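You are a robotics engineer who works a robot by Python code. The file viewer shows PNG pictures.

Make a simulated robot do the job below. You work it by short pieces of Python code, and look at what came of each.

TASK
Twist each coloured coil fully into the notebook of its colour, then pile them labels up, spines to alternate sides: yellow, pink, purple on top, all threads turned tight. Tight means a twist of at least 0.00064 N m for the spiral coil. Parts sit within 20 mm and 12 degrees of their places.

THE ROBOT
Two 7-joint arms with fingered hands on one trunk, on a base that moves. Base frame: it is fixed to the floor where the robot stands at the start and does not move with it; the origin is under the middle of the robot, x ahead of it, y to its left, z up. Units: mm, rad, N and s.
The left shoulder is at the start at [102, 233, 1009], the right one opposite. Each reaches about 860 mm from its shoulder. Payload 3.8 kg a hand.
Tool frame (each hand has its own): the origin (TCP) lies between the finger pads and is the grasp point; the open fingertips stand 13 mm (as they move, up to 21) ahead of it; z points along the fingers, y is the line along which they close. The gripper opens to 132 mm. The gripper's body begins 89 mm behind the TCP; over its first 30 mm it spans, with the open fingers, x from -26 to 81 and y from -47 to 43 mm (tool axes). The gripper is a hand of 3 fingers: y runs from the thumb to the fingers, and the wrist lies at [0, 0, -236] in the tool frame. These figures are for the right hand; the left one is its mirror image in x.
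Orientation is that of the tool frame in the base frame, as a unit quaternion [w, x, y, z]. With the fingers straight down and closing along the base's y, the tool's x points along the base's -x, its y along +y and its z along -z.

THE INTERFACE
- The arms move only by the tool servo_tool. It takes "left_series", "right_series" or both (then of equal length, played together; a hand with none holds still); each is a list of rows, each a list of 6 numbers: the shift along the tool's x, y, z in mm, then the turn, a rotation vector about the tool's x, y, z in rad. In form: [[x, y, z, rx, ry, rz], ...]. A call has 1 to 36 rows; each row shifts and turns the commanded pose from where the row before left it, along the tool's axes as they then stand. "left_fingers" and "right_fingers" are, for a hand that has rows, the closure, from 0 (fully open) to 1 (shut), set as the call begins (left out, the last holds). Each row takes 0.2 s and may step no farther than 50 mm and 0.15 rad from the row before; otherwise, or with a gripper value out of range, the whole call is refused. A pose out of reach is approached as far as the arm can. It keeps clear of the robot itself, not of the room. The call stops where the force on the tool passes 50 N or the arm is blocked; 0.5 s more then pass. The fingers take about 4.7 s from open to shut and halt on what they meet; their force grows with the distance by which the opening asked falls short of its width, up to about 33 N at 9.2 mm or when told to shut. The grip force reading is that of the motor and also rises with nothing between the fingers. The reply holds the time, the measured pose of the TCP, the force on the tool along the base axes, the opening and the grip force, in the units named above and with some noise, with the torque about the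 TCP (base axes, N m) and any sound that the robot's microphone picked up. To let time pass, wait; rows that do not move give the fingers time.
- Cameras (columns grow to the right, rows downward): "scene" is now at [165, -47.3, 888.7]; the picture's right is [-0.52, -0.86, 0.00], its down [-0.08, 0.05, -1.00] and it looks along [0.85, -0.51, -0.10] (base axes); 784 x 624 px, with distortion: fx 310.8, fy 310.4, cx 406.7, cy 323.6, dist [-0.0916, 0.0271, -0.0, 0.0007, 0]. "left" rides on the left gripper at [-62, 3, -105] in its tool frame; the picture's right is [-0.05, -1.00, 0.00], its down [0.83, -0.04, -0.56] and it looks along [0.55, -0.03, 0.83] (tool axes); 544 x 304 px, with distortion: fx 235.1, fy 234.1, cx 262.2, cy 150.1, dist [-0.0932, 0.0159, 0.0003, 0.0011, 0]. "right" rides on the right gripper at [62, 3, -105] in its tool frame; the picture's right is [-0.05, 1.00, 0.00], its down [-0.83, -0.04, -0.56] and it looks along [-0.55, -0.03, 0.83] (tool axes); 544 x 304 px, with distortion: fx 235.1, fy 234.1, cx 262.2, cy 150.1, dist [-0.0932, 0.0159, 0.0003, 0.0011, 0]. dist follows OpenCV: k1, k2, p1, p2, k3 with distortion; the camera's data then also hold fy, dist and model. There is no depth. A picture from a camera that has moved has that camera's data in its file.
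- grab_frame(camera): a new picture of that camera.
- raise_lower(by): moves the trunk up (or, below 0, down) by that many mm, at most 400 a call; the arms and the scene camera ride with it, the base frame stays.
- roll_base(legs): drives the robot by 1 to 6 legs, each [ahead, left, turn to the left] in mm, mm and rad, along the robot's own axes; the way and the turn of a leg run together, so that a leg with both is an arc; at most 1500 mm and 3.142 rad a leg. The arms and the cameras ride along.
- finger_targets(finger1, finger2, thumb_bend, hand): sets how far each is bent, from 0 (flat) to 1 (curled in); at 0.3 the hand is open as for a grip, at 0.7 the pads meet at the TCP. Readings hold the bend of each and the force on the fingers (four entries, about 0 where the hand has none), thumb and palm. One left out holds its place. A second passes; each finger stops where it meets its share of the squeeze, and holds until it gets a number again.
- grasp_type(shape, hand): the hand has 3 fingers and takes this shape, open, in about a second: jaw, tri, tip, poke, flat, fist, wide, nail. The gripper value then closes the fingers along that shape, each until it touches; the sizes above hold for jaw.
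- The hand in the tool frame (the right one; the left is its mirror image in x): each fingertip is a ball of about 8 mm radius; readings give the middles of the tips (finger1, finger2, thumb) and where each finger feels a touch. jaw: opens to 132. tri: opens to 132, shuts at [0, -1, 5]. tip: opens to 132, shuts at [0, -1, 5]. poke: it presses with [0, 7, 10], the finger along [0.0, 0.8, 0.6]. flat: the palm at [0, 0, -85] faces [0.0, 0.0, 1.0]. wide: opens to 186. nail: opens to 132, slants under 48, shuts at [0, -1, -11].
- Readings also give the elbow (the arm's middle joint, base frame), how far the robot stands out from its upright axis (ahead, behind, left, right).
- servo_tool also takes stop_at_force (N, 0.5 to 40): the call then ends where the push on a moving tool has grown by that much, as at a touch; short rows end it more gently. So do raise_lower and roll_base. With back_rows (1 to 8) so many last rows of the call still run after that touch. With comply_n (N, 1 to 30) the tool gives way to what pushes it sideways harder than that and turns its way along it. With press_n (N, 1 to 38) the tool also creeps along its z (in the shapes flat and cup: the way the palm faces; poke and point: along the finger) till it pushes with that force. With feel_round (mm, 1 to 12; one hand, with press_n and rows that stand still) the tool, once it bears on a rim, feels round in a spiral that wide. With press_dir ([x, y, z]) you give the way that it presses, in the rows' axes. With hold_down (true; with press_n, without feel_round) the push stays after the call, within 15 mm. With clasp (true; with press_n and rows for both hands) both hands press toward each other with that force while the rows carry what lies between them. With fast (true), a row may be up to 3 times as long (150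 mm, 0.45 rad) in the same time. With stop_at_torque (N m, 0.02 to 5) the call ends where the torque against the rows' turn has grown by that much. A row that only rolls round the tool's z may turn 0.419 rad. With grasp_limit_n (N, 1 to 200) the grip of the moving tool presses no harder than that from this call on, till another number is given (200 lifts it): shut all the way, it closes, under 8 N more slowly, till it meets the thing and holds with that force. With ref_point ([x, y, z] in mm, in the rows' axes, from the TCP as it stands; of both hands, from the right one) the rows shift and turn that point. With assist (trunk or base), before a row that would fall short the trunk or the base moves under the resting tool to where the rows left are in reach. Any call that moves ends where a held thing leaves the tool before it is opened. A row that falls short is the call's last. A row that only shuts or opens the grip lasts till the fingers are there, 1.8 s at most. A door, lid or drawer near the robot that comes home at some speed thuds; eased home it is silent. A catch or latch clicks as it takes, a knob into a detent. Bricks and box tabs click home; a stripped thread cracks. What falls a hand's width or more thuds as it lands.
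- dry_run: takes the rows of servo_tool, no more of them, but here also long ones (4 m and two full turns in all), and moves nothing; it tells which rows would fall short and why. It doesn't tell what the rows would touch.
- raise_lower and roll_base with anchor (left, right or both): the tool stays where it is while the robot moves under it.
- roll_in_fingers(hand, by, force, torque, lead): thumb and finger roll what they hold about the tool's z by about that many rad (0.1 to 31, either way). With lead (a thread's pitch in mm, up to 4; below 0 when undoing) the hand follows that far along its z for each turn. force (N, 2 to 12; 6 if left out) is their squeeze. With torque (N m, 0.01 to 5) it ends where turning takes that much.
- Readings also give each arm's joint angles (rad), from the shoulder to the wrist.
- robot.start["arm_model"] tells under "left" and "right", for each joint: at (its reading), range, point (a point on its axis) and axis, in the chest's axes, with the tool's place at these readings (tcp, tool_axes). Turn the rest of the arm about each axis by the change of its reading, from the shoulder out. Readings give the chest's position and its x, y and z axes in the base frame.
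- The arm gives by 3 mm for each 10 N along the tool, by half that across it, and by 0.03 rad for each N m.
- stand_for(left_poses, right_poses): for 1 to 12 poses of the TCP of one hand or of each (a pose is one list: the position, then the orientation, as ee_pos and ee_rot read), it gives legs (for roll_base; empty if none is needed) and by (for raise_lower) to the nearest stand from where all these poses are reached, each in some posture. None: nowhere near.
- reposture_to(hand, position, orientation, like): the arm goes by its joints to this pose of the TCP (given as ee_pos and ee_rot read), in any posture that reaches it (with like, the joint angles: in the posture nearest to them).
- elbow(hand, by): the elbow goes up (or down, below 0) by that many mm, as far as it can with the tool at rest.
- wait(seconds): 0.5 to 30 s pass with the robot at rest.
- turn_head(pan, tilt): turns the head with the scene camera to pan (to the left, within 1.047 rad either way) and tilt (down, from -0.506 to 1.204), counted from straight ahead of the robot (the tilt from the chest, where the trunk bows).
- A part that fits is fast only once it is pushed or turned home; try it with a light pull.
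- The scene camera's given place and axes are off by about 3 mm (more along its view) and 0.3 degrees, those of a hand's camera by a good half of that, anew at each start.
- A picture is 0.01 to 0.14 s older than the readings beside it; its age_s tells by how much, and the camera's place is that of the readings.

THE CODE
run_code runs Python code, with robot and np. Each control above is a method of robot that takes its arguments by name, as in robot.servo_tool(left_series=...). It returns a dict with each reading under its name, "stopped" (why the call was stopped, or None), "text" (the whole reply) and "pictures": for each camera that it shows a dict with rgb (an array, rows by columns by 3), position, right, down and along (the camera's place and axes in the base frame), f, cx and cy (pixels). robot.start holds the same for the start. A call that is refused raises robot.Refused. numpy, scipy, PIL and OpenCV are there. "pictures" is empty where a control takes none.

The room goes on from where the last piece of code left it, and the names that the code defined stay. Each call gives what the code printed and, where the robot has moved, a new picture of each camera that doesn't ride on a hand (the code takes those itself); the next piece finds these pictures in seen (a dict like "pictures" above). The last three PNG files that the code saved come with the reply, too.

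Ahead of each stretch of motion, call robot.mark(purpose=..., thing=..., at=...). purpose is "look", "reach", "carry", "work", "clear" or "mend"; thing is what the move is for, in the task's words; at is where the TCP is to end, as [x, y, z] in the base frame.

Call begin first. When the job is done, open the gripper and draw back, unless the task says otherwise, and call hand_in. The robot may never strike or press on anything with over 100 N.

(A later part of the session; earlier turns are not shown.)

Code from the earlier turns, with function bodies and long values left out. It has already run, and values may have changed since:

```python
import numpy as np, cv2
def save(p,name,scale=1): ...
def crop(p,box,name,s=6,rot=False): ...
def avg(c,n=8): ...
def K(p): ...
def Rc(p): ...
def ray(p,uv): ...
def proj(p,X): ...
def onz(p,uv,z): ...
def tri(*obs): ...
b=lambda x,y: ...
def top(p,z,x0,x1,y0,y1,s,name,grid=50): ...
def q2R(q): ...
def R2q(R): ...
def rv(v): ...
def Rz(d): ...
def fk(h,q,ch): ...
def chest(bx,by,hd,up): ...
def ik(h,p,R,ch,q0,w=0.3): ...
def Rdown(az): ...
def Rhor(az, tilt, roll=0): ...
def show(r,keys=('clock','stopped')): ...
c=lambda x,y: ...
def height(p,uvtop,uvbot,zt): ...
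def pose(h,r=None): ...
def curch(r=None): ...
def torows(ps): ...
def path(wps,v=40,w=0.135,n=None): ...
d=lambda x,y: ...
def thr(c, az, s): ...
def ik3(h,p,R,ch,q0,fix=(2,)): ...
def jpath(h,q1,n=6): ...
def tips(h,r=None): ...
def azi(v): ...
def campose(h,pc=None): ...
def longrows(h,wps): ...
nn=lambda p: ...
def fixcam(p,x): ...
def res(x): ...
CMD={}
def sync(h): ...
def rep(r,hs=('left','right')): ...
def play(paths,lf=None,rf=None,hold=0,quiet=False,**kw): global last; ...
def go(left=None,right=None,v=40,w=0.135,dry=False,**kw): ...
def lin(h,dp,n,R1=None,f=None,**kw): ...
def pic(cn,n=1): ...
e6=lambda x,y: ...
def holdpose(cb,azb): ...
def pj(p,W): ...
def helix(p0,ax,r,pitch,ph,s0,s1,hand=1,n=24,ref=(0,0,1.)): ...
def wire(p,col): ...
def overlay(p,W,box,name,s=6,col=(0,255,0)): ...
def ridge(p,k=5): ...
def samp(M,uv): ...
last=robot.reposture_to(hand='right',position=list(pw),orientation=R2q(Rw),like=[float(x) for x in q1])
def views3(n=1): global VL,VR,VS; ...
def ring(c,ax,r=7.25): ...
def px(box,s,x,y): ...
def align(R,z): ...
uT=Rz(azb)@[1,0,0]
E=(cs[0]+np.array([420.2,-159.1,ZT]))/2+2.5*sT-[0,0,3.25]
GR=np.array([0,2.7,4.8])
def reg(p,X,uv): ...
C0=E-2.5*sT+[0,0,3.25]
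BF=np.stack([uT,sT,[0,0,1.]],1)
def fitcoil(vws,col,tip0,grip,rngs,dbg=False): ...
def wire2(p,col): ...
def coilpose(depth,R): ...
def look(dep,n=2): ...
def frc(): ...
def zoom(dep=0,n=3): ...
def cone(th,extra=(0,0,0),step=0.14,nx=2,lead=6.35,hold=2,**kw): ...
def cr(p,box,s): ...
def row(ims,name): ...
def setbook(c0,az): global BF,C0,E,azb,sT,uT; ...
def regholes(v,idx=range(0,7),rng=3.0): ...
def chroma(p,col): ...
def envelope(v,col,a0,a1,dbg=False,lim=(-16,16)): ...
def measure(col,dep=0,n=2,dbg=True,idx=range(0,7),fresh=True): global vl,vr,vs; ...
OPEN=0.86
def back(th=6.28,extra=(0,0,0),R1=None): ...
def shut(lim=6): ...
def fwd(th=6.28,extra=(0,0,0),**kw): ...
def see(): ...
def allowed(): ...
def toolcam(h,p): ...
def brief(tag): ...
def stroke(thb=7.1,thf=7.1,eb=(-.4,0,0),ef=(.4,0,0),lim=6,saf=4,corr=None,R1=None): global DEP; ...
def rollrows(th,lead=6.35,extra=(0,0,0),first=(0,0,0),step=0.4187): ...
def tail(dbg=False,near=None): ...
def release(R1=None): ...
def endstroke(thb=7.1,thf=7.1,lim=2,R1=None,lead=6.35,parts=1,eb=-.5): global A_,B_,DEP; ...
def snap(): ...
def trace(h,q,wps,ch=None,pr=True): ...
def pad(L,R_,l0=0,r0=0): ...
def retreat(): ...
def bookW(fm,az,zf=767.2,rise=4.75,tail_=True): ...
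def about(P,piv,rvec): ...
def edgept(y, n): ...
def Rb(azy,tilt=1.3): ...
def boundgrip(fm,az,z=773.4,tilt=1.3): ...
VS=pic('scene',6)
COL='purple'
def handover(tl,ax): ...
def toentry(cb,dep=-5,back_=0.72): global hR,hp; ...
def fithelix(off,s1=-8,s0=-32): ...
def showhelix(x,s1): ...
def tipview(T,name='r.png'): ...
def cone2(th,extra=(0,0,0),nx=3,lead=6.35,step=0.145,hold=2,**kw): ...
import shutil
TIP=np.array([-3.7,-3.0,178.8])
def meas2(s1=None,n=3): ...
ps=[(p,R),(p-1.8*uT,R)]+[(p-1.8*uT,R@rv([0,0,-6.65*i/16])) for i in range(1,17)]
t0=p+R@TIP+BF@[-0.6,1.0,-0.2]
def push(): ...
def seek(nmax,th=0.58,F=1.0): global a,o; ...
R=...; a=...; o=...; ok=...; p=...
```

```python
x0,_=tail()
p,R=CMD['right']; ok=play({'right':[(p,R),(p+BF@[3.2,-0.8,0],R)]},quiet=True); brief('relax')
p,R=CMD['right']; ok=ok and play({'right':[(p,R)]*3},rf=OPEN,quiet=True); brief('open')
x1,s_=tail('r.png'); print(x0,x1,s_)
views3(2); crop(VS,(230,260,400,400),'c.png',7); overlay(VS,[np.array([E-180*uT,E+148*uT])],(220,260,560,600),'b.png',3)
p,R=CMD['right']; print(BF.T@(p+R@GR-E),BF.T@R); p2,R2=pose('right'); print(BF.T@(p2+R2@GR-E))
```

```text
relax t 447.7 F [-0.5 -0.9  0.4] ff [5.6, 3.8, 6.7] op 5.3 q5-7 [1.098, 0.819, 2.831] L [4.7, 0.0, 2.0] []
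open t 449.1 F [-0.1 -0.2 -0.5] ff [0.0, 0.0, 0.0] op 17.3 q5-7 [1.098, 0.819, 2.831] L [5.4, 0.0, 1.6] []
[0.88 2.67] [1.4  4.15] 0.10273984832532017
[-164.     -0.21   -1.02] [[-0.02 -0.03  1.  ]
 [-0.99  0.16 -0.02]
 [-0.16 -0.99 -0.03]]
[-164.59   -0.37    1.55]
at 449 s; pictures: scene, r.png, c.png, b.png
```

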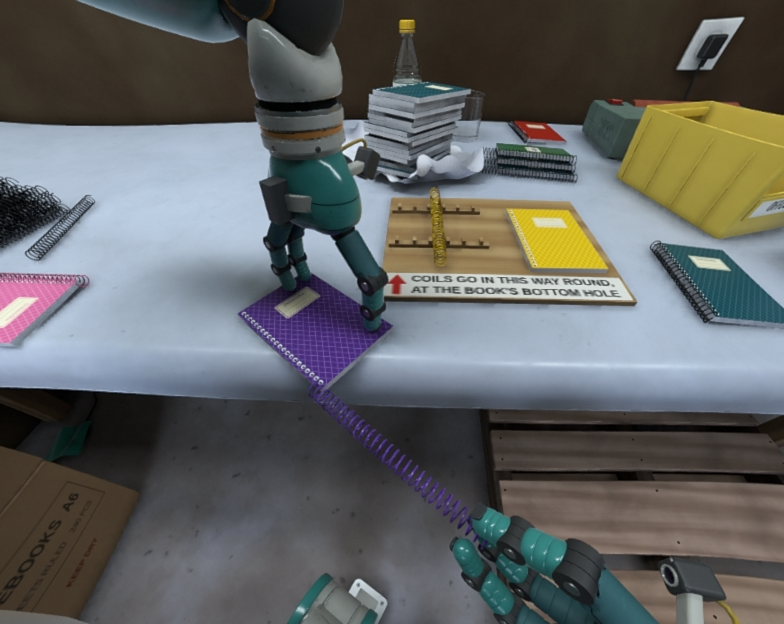

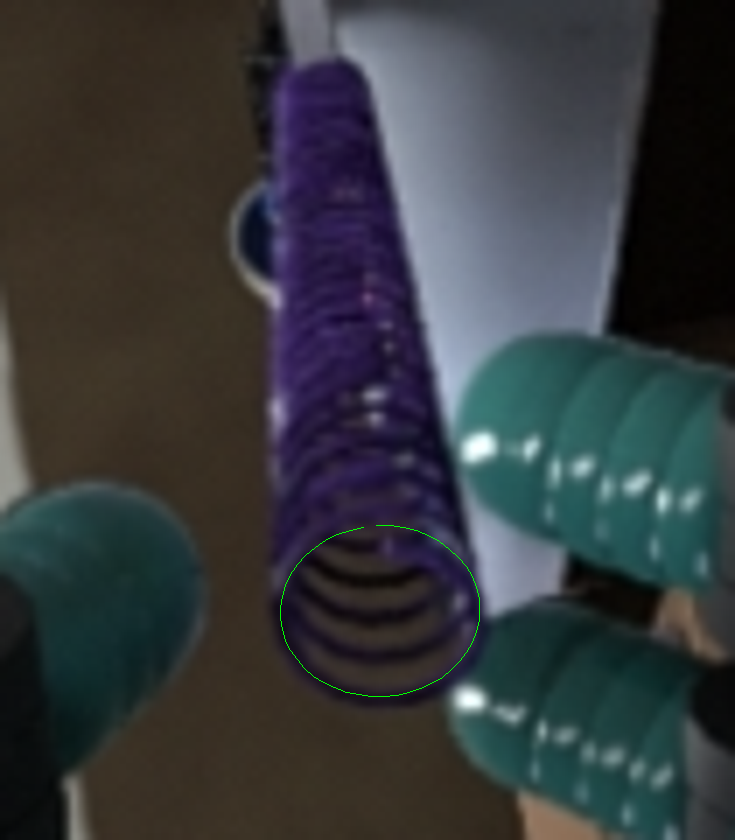

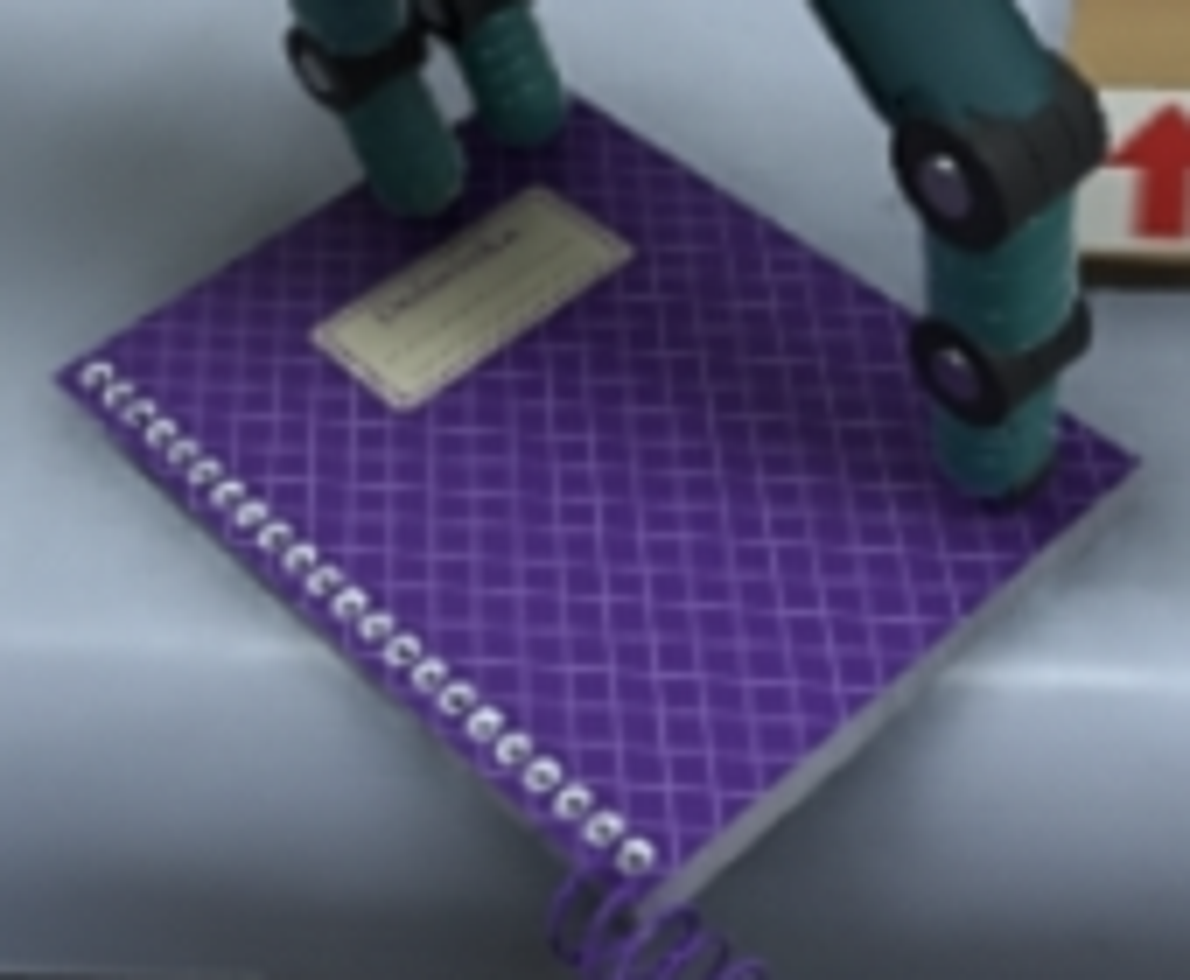

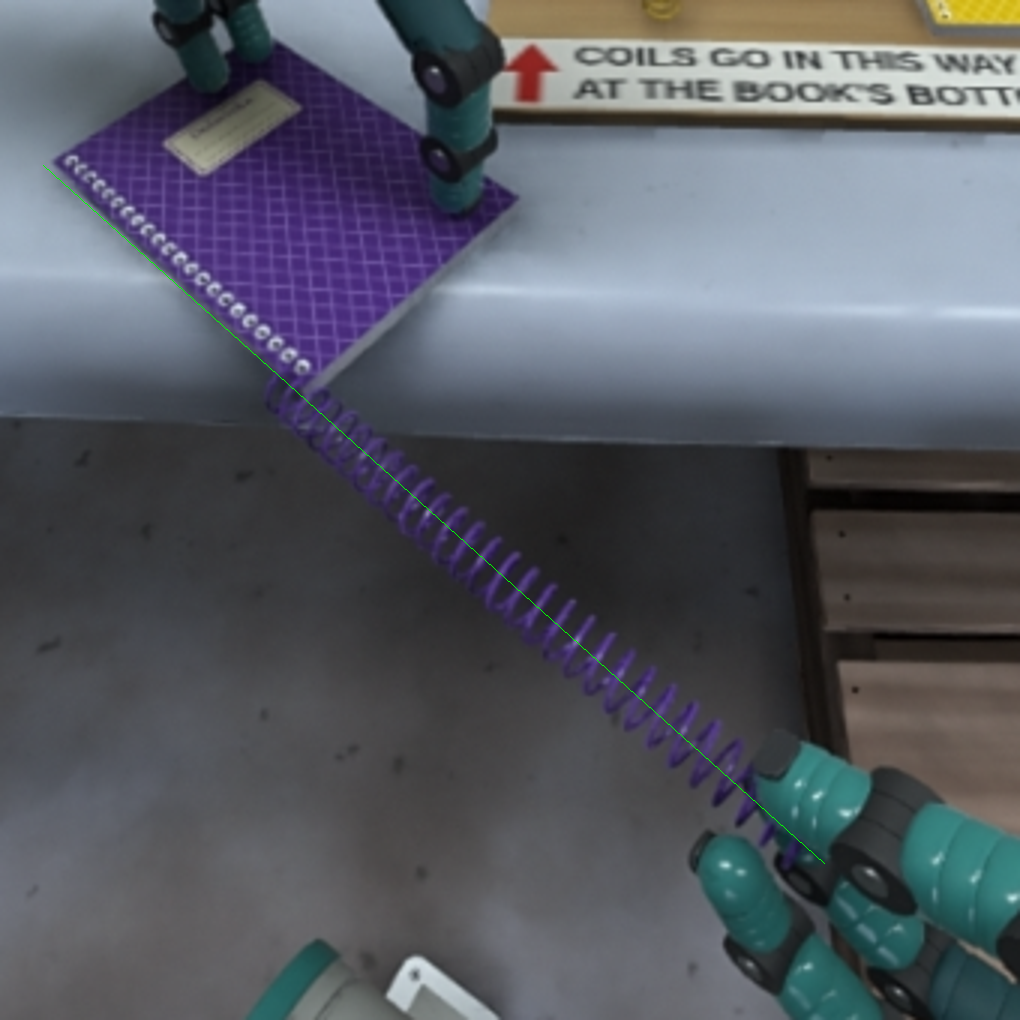

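```python
setbook(C0+BF@[-0.3,-1,0],60.8); DEP=9.0
robot.mark(purpose='work',thing='purple coil',at=[float(x) for x in E-27*uT])
R1=align(CMD['right'][1],uT); corr=R1@[1.0,1.4,0]; p,R=CMD['right']
ok=play({'right':[(p,R),(p+R@GR-R1@GR+corr,R1)]},quiet=True)
ok=ok and stroke(7.35,7.1,eb=(0,0,0),ef=(.9,0,0),corr=np.zeros(3))
o,a=meas2(13,n=2)
if ok: ok=stroke(eb=(-.7,0,0),ef=(.7,0,0)); o,a=meas2(20,n=2)
tail('r.png'); overlay(VS,[np.array([E-180*uT,E+148*uT])],(220,260,560,600),'b.png',3); print(ok)
```

```text
shut t 455.1 F [-0.2  0.1  0. ] ff [3.8, 2.0, 5.1] op 5.2 q5-7 [-1.077, 0.869, -2.84] L [4.4, 0.0, 3.3] []
fwd  t 459.1 F [-1.9  0.5  0.5] ff [4.4, 2.9, 6.0] op 6.5 q5-7 [1.037, 0.815, 2.644] L [3.3, 0.0, 0.8] []
== depth 16.2 margins -0.175 0.524 grip [-155.6     0.98   -2.56]
book shift L [-0.31 -0.6 ] S [-1.6  -0.35] coil off (s,z) [-0.84 -0.09]
off [-0.74 -0.26] axial 2.69
tail [0.46 3.26] [-0.45  2.84] 0.12 1.6
shut t 466.0 F [-0.  -0.2  0.2] ff [3.9, 1.6, 5.3] op 4.8 q5-7 [-1.089, 0.855, -2.827] L [1.9, 0.0, 5.4] []
fwd  t 469.9 F [-1.6  0.7  0.7] ff [4.3, 2.4, 6.7] op 6.2 q5-7 [1.038, 0.791, 2.646] L [5.1, 0.0, 2.5] []
== depth 23.4 margins -0.175 0.524 grip [-148.43    0.52   -2.13]
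book shift L [ 0.54 -0.22] S [-0.87 -0.26] coil off (s,z) [-0.22 -0.08]
off [-0.31 -0.27] axial 2.51
True
at 470 s; pictures: scene, a.png, r.png, b.png
```

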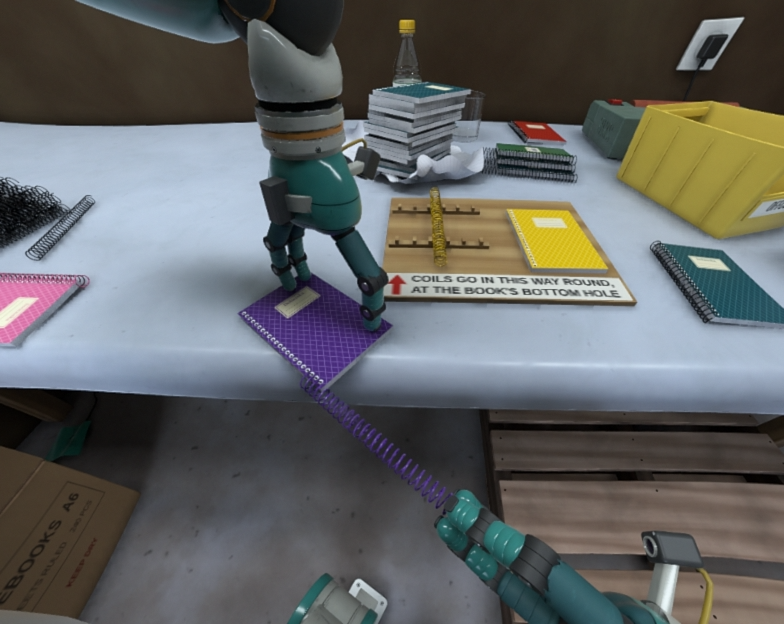

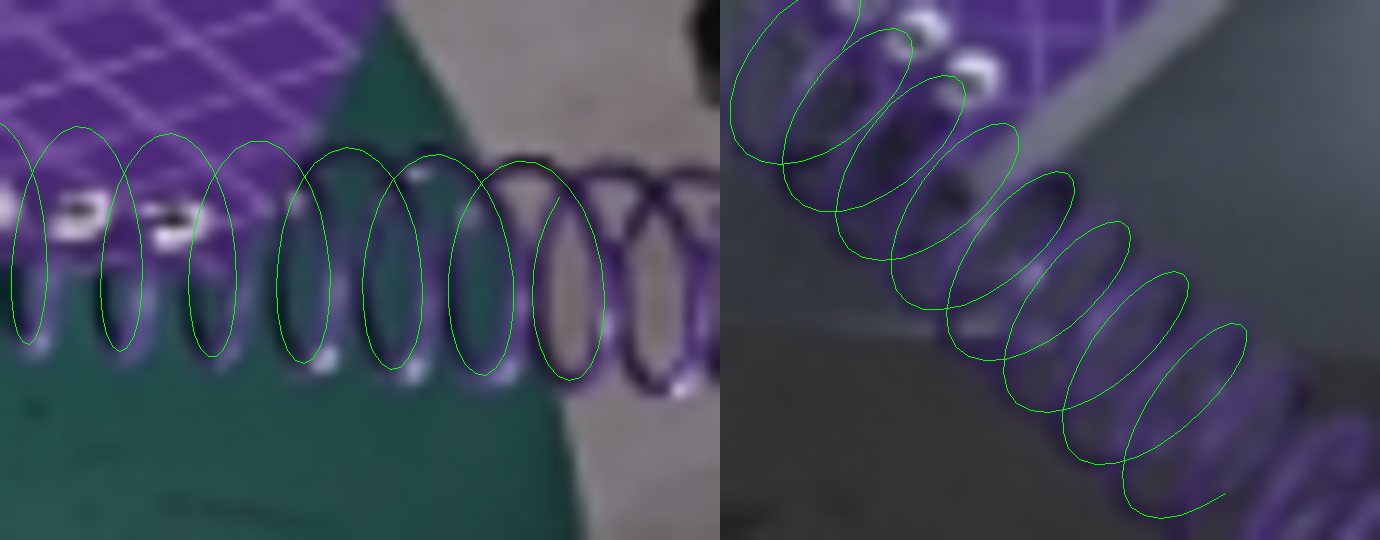

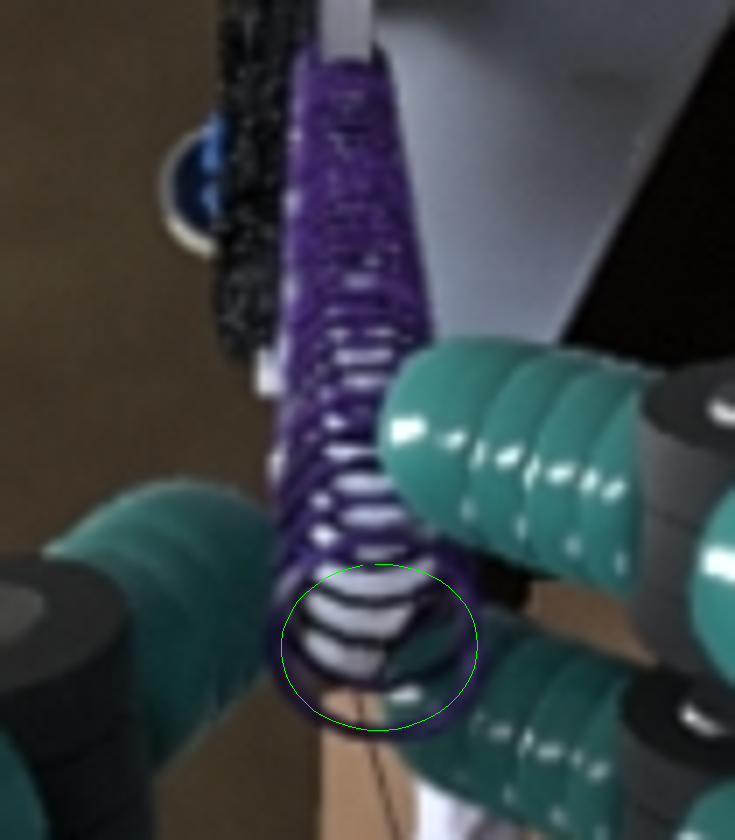

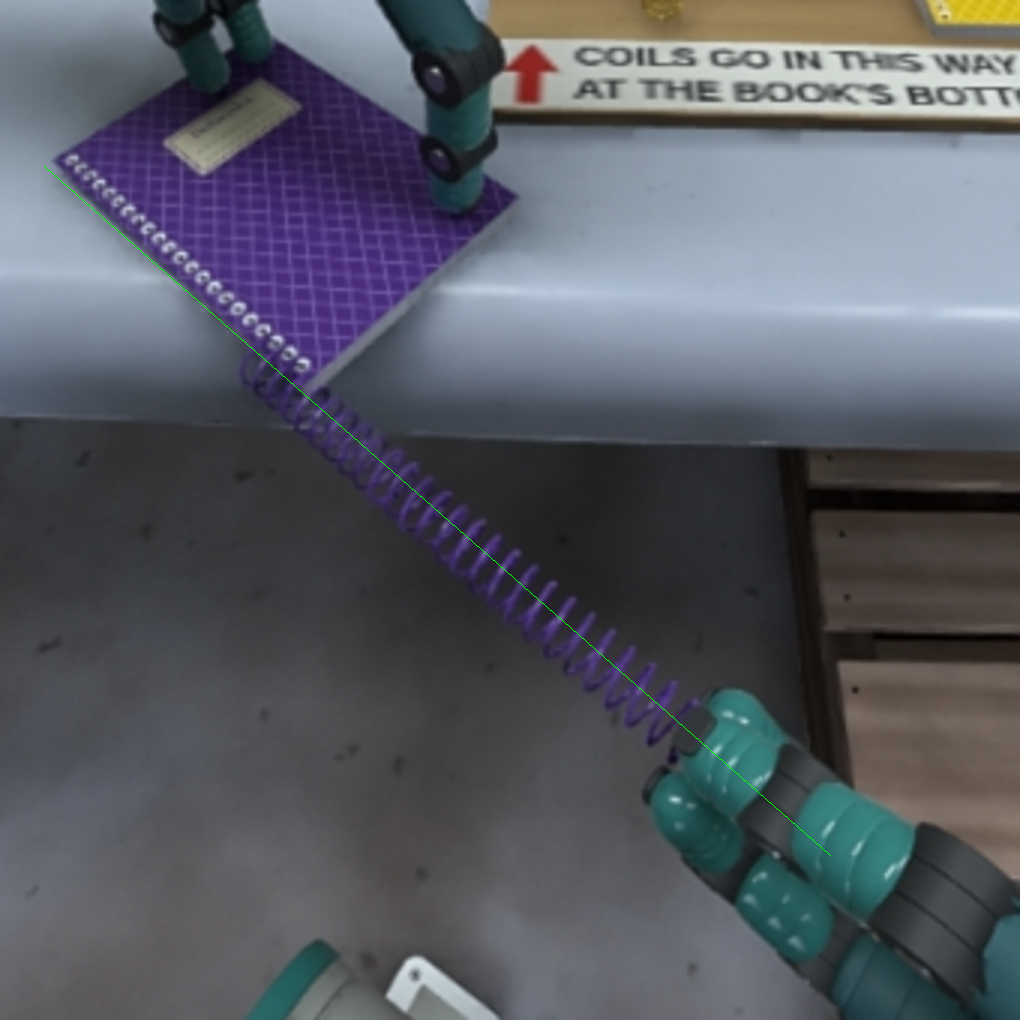

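```python
def look2():
    views3(1); tail('r.png'); overlay(VS,[np.array([E-180*uT,E+148*uT])],(220,260,500,540),'b.png',4); save(VL,'l.png',2)
for k in range(5):
    ok=stroke(eb=(-.6,0,0),ef=(.1,0,0))
    if not ok: break
print(ok); o,a=meas2(n=2); look2()
```

```text
tail [-1.66  3.98] [2.69 3.1 ] 0.11 0.0
shut t 476.5 F [ 0.3  0.2 -0.2] ff [1.5, 1.9, 3.4] op 7.9 q5-7 [-1.093, 0.836, -2.826] L [4.2, 0.1, 3.3] []
fwd  t 480.4 F [0.4 0.  1. ] ff [2.3, 3.2, 4.9] op 7.9 q5-7 [1.065, 0.794, 2.635] L [5.0, 0.0, 2.2] []
== depth 30.5 margins -0.175 0.524 grip [-141.75   -0.81   -1.22]
tail [-0.95  2.53] [1.21 3.61] 0.11 -0.3
shut t 487.1 F [ 0.1 -0.1 -0.1] ff [1.6, 3.2, 4.4] op 7.2 q5-7 [-1.119, 0.838, -2.81] L [4.6, 0.1, 2.8] []
fwd  t 491.0 F [-1.2 -0.5 -1.4] ff [2.5, 4.5, 5.6] op 6.6 q5-7 [1.075, 0.778, 2.628] L [3.9, 0.1, 2.0] []
== depth 37.7 margins -0.175 0.524 grip [-135.07   -2.22   -2.07]
tail [-1.48  2.  ] [-1.59  3.38] 0.11 0.4
shut t 498.3 F [-0.1  0.2  0.2] ff [2.7, 1.7, 4.4] op 6.2 q5-7 [-1.131, 0.822, -2.806] L [6.8, 0.0, 1.0] []
fwd  t 502.3 F [ 1.6 -0.2  0.2] ff [3.6, 2.6, 5.5] op 6.8 q5-7 [1.087, 0.773, 2.62] L [5.7, 0.0, 1.1] []
== depth 44.9 margins -0.175 0.524 grip [-128.4    -2.51   -3.29]
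tail [0.4  2.61] [0.99 2.49] 0.12 1.1
shut t 509.4 F [-0.2  0.1  0.5] ff [3.9, 1.9, 5.9] op 4.0 q5-7 [-1.127, 0.81, -2.81] L [3.7, 0.1, 4.1] []
fwd  t 513.3 F [1.  0.1 1.5] ff [4.7, 2.7, 7.4] op 3.5 q5-7 [1.084, 0.764, 2.627] L [4.4, 0.0, 3.6] []
== depth 52.1 margins -0.175 0.524 grip [-121.72   -3.66   -3.08]
tail [-0.29  2.99] [0.75 1.85] 0.13 0.6
shut t 519.9 F [-0.1  0.4  0.3] ff [2.3, 2.5, 5.6] op 7.5 q5-7 [-1.145, 0.796, -2.794] L [5.4, 0.0, 0.9] []
fwd  t 523.8 F [ 0.  -0.2  0.1] ff [2.9, 2.7, 5.7] op 7.1 q5-7 [1.114, 0.761, 2.615] L [4.3, 0.0, 2.7] []
== depth 59.2 margins -0.175 0.524 grip [-115.05   -4.75   -1.96]
True
book shift L [-2.07 -2.74] S [ 3.02 -2.48] coil off (s,z) [-1.06 -0.16]
off [-1.06 -0.23] axial 2.28
at 524 s; pictures: scene, r.png, b.png, l.png
```

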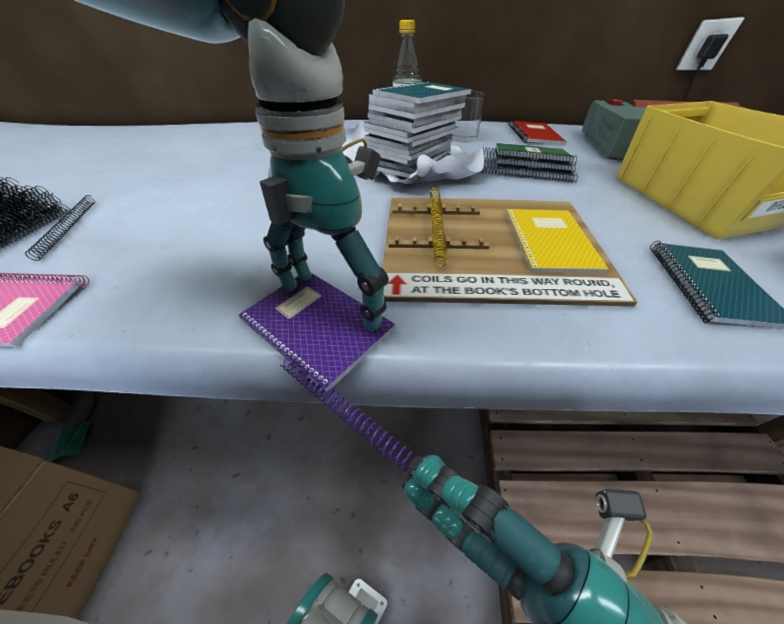

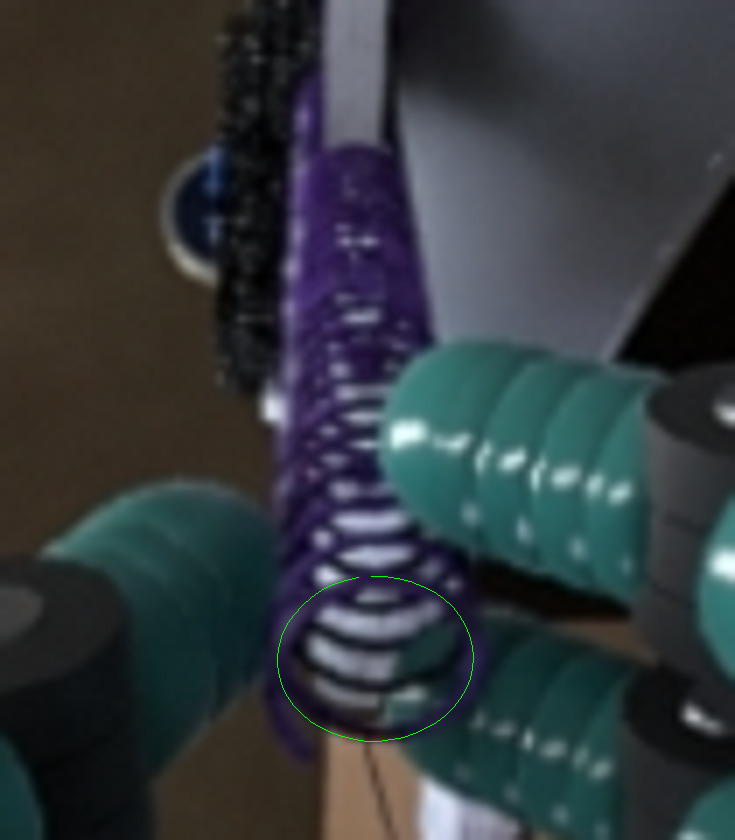

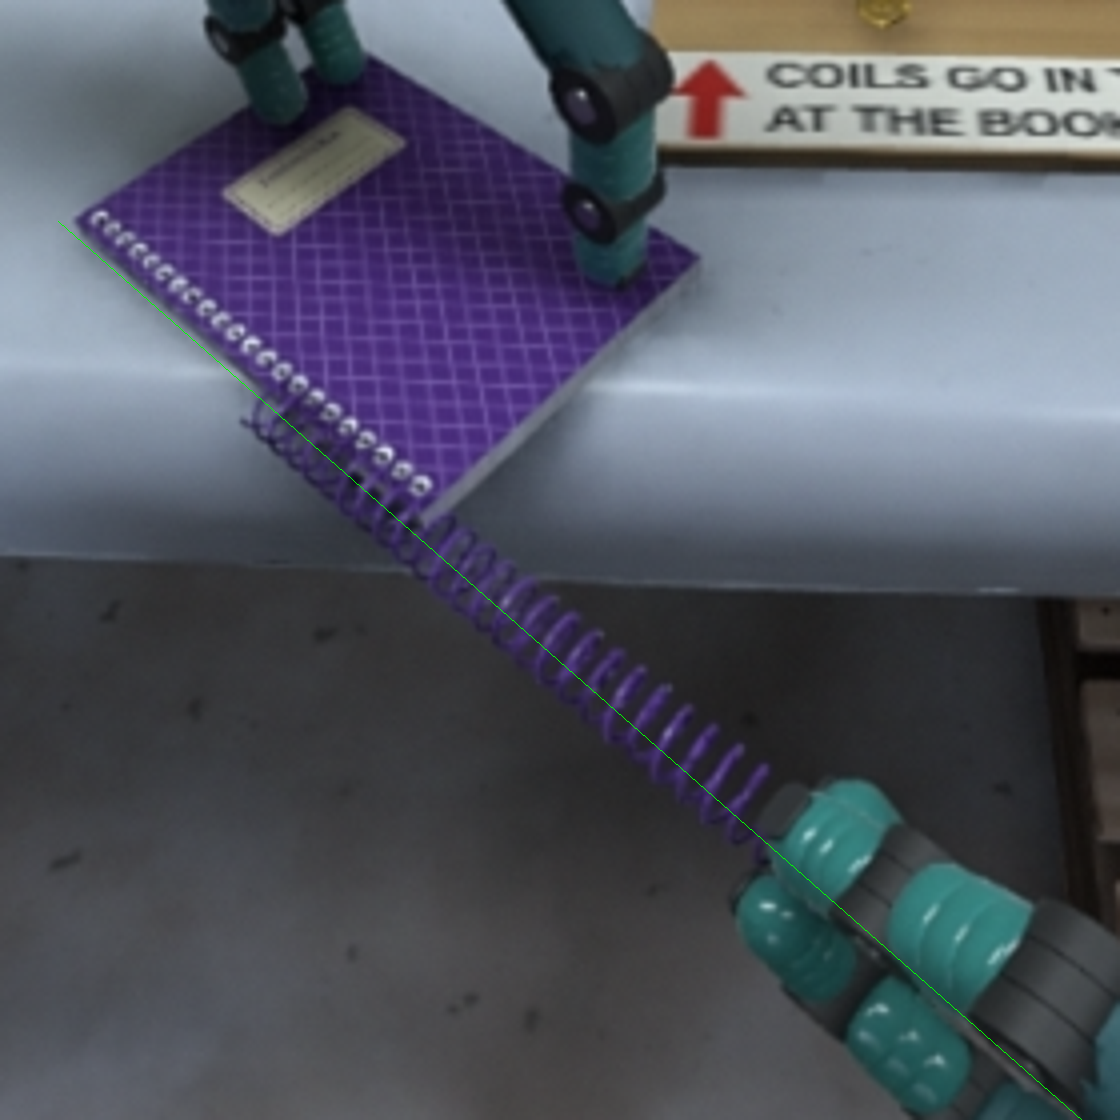

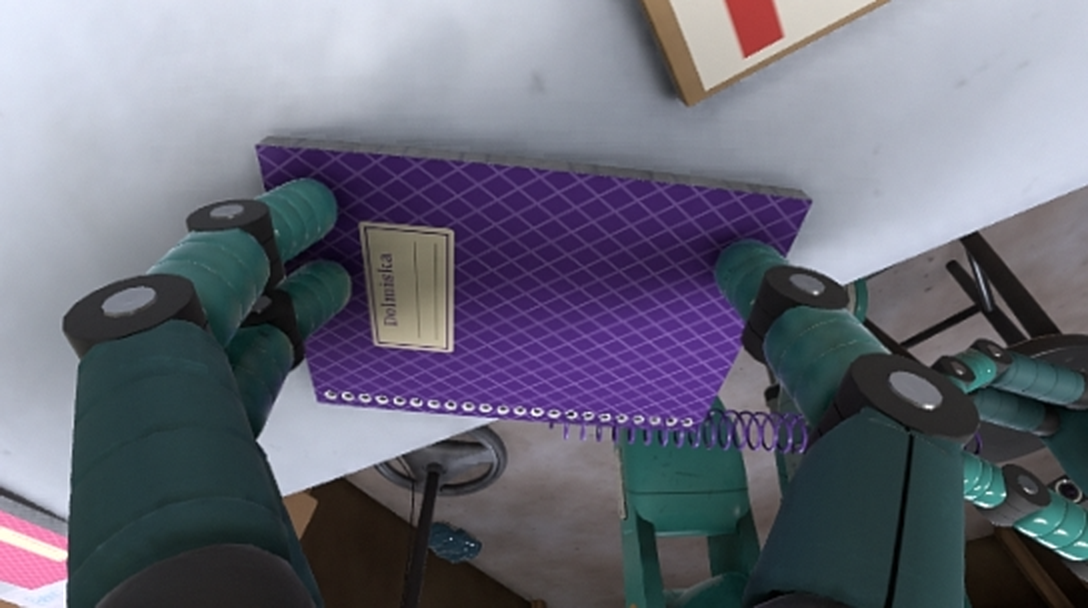

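```python
for k in range(5):
    ok=stroke(eb=(-.7,0,0),ef=(.3,0,0.6 if k<4 else 0.2))
    if not ok: break
print(ok); look2()
```

```text
tail [-2.75  3.64] [-1.69  3.66] 0.13 -0.2
shut t 530.7 F [-0.1  0.1  0.3] ff [2.1, 1.7, 4.3] op 6.5 q5-7 [-1.155, 0.791, -2.787] L [5.2, 0.1, 2.4] []
fwd  t 534.6 F [ 1.1 -0.2  2.4] ff [3.7, 2.0, 6.5] op 8.9 q5-7 [1.115, 0.747, 2.615] L [5.0, 0.1, 1.0] []
== depth 66.4 margins -0.175 0.524 grip [-108.27   -5.34   -1.32]
tail [-2.14  3.21] [-1.76  1.14] 0.15 0.2
shut t 541.3 F [-0.2  0.   0.2] ff [1.9, 1.9, 3.4] op 8.2 q5-7 [-1.173, 0.77, -2.768] L [2.4, 0.0, 3.9] []
fwd  t 545.2 F [ 1.6 -1.   1.9] ff [3.2, 2.4, 5.5] op 7.0 q5-7 [1.127, 0.733, 2.606] L [5.2, 0.0, 3.1] []
== depth 73.6 margins -0.175 0.524 grip [-101.5    -5.57    1.11]
tail [-3.38  3.49] [-2.72  2.43] 0.15 -0.5
shut t 551.7 F [ 0.2 -0.3  0.2] ff [2.4, 2.9, 4.4] op 9.3 q5-7 [-1.175, 0.752, -2.766] L [4.5, 0.0, 3.1] []
fwd  t 555.6 F [ 1.4 -1.1  0.6] ff [3.5, 2.8, 4.8] op 6.7 q5-7 [1.131, 0.7, 2.602] L [5.9, 0.0, 2.2] []
== depth 80.8 margins -0.349 0.524 grip [-94.72  -5.62   2.67]
tail [-0.58  2.58] [-3.2   2.77] 0.14 -0.3
shut t 562.5 F [ 0.2 -0.4 -0.1] ff [2.2, 1.9, 3.1] op 7.3 q5-7 [-1.175, 0.73, -2.763] L [4.4, 0.1, 2.8] []
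fwd  t 566.5 F [-1.  -0.1  2.8] ff [3.5, 2.5, 6.1] op 6.5 q5-7 [1.14, 0.691, 2.59] L [2.5, 0.3, 4.9] []
== depth 87.9 margins -0.349 0.524 grip [-87.95  -4.24   2.97]
tail [-2.86  4.02] [-3.03  2.14] 0.13 1.6
shut t 573.0 F [ 0.  -0.4 -0.1] ff [1.7, 2.6, 3.0] op 7.3 q5-7 [-1.19, 0.717, -2.744] L [2.8, 1.7, 3.3] []
fwd  t 576.9 F [ 1.2 -0.8  0.7] ff [3.2, 3.2, 4.9] op 7.0 q5-7 [1.15, 0.679, 2.59] L [1.6, 2.5, 3.6] []
== depth 95.1 margins -0.349 0.524 grip [-81.17  -5.11   4.95]
True
at 577 s; pictures: scene, r.png, b.png, l.png
```

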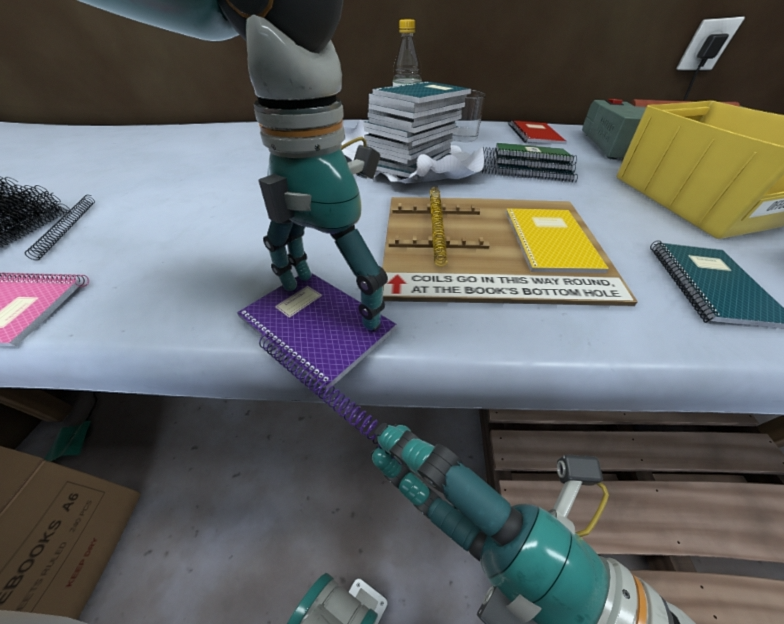

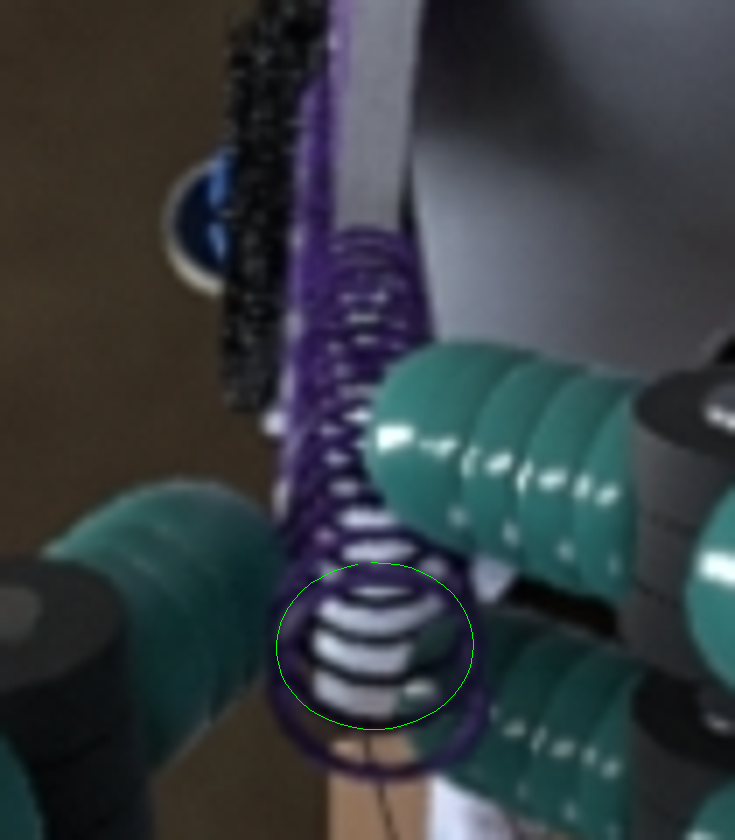

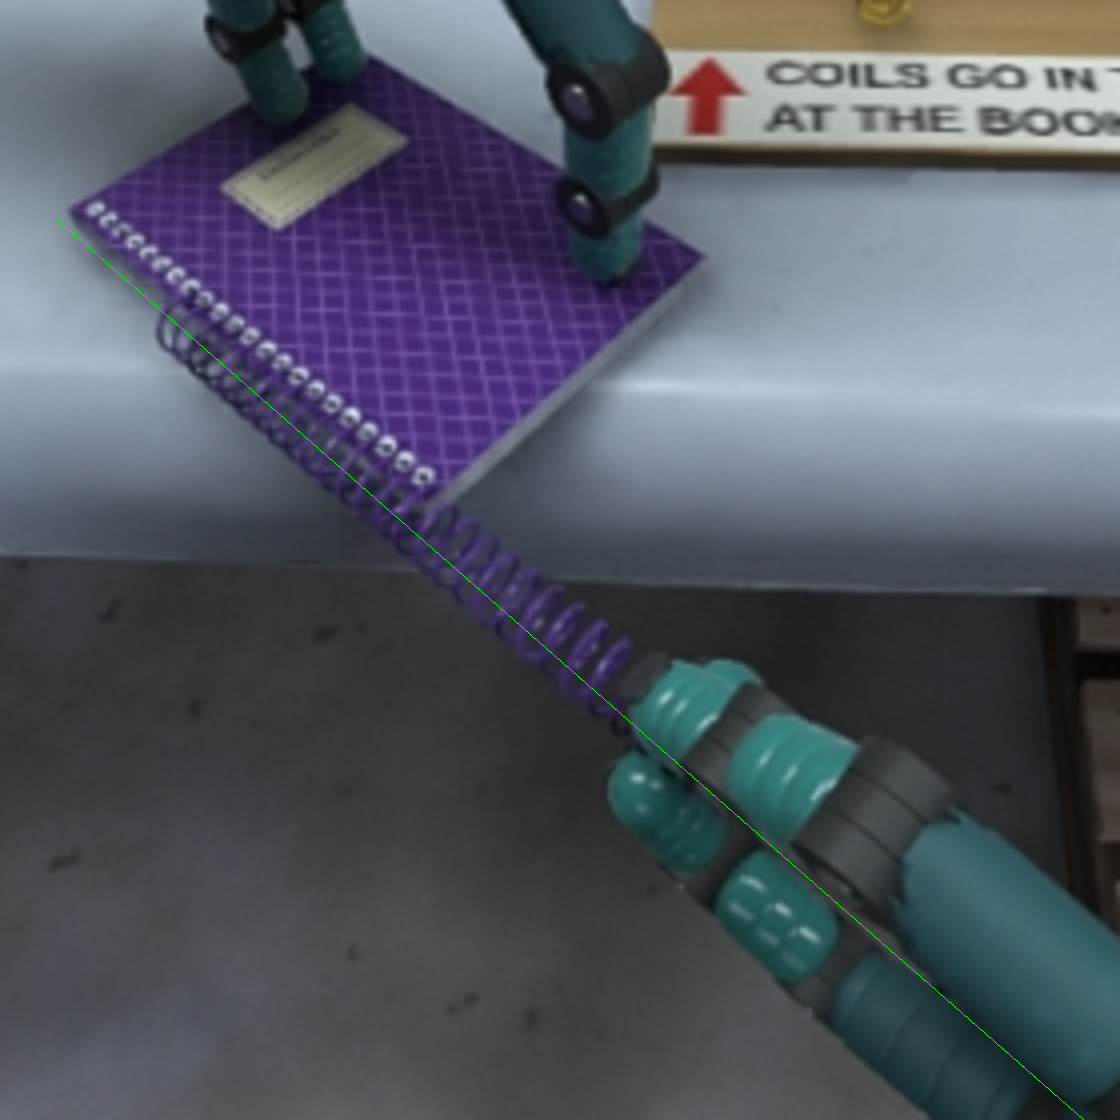

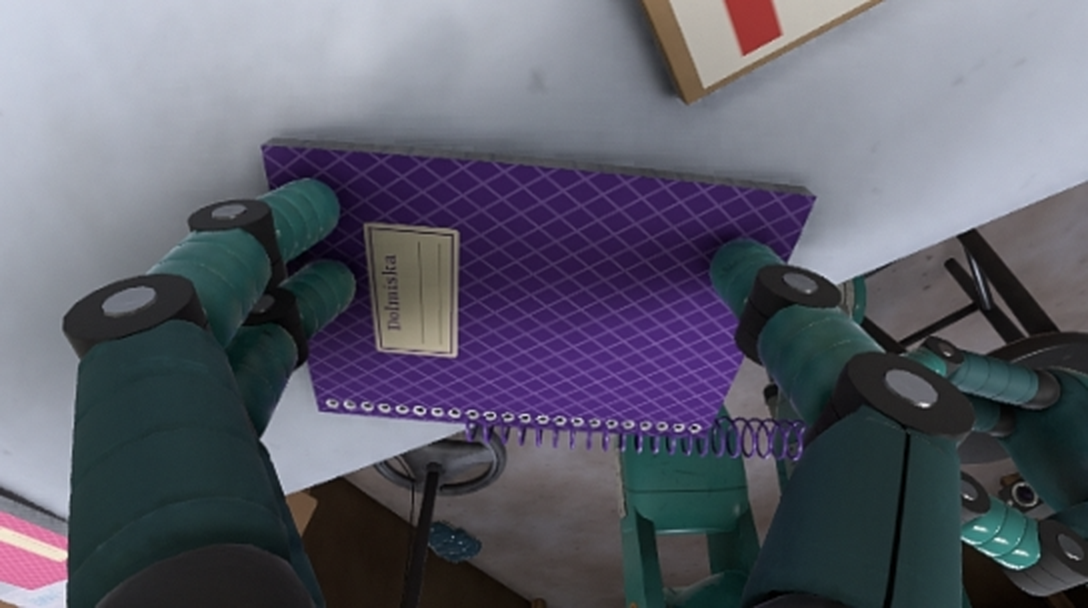

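```python
for k in range(6):
    ok=stroke(eb=(-1.0,0,0),ef=(.6,0,0))
    if not ok: break
print(ok); look2(); p2,R2=pose('right'); print(BF.T@(p2+R2@GR-E))
```

```text
tail [-1.59  3.65] [-0.26  4.36] 0.11 -0.8
shut t 583.3 F [ 0.1  0.1 -0.1] ff [2.9, 3.4, 5.9] op 5.7 q5-7 [-1.203, 0.716, -2.74] L [1.9, 2.4, 3.7] []
fwd  t 587.2 F [-1.2  0.5  0.3] ff [3.8, 4.3, 6.4] op 4.8 q5-7 [1.164, 0.681, 2.578] L [2.0, 1.7, 3.8] []
== depth 102.3 margins -0.349 0.524 grip [-74.39  -5.56   4.34]
tail [0.04 3.17] [-0.63  3.58] 0.12 0.4
shut t 593.6 F [ 0.3 -0.2  0.1] ff [3.0, 3.1, 5.9] op 6.3 q5-7 [-1.204, 0.702, -2.744] L [1.7, 2.5, 3.6] []
fwd  t 597.5 F [ 0.7 -0.6 -0.7] ff [4.1, 4.0, 5.9] op 6.6 q5-7 [1.166, 0.661, 2.58] L [2.2, 1.9, 3.5] []
== depth 109.5 margins -0.349 0.524 grip [-67.62  -5.43   3.97]
tail [-0.56  3.05] [-1.26  3.34] 0.13 0.6
shut t 603.9 F [-0.2 -0.2  0. ] ff [2.9, 3.4, 5.9] op 6.5 q5-7 [-1.218, 0.696, -2.733] L [2.0, 2.3, 3.5] []
fwd  t 607.8 F [-0.8 -0.1 -0.1] ff [3.3, 3.5, 5.2] op 6.2 q5-7 [1.182, 0.653, 2.576] L [1.4, 1.2, 2.6] []
== depth 116.6 margins -0.349 0.524 grip [-60.84  -5.42   3.71]
tail [-1.4   3.09] [-1.46  3.29] 0.14 -0.1
shut t 614.5 F [ 0.4 -0.2 -0.2] ff [3.0, 2.7, 5.0] op 7.5 q5-7 [-1.234, 0.693, -2.731] L [2.3, 2.1, 4.7] []
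fwd  t 618.4 F [-0.2  0.8  1.2] ff [3.6, 3.3, 5.7] op 6.6 q5-7 [1.187, 0.639, 2.571] L [2.2, 1.4, 3.6] []
== depth 123.8 margins -0.349 0.524 grip [-54.07  -5.34   3.52]
tail [-1.58  3.25] [-2.74  3.42] 0.13 -0.4
shut t 624.9 F [-0.1  0.3  0.4] ff [3.0, 1.6, 5.2] op 5.8 q5-7 [-1.241, 0.681, -2.724] L [2.2, 2.2, 3.3] []
fwd  t 628.8 F [-2.5 -0.5  2.1] ff [4.8, 2.8, 7.1] op 5.0 q5-7 [1.194, 0.634, 2.564] L [1.6, 1.8, 3.6] []
== depth 131.0 margins -0.349 0.524 grip [-47.29  -4.29   3.27]
tail [-0.89  3.57] [-1.16  3.3 ] 0.13 -0.1
shut t 635.4 F [-0.1  0.2  0.1] ff [1.6, 1.5, 3.6] op 9.9 q5-7 [-1.241, 0.665, -2.721] L [2.2, 2.0, 3.9] []
fwd  t 639.4 F [-1.6  0.2  2.9] ff [2.5, 1.8, 6.2] op 8.3 q5-7 [1.211, 0.628, 2.557] L [1.7, 2.4, 3.5] []
== depth 138.2 margins -0.349 0.524 grip [-40.52  -4.03   3.49]
True
[-39.79  -2.63   4.47]
at 639 s; pictures: scene, r.png, b.png, l.png
```

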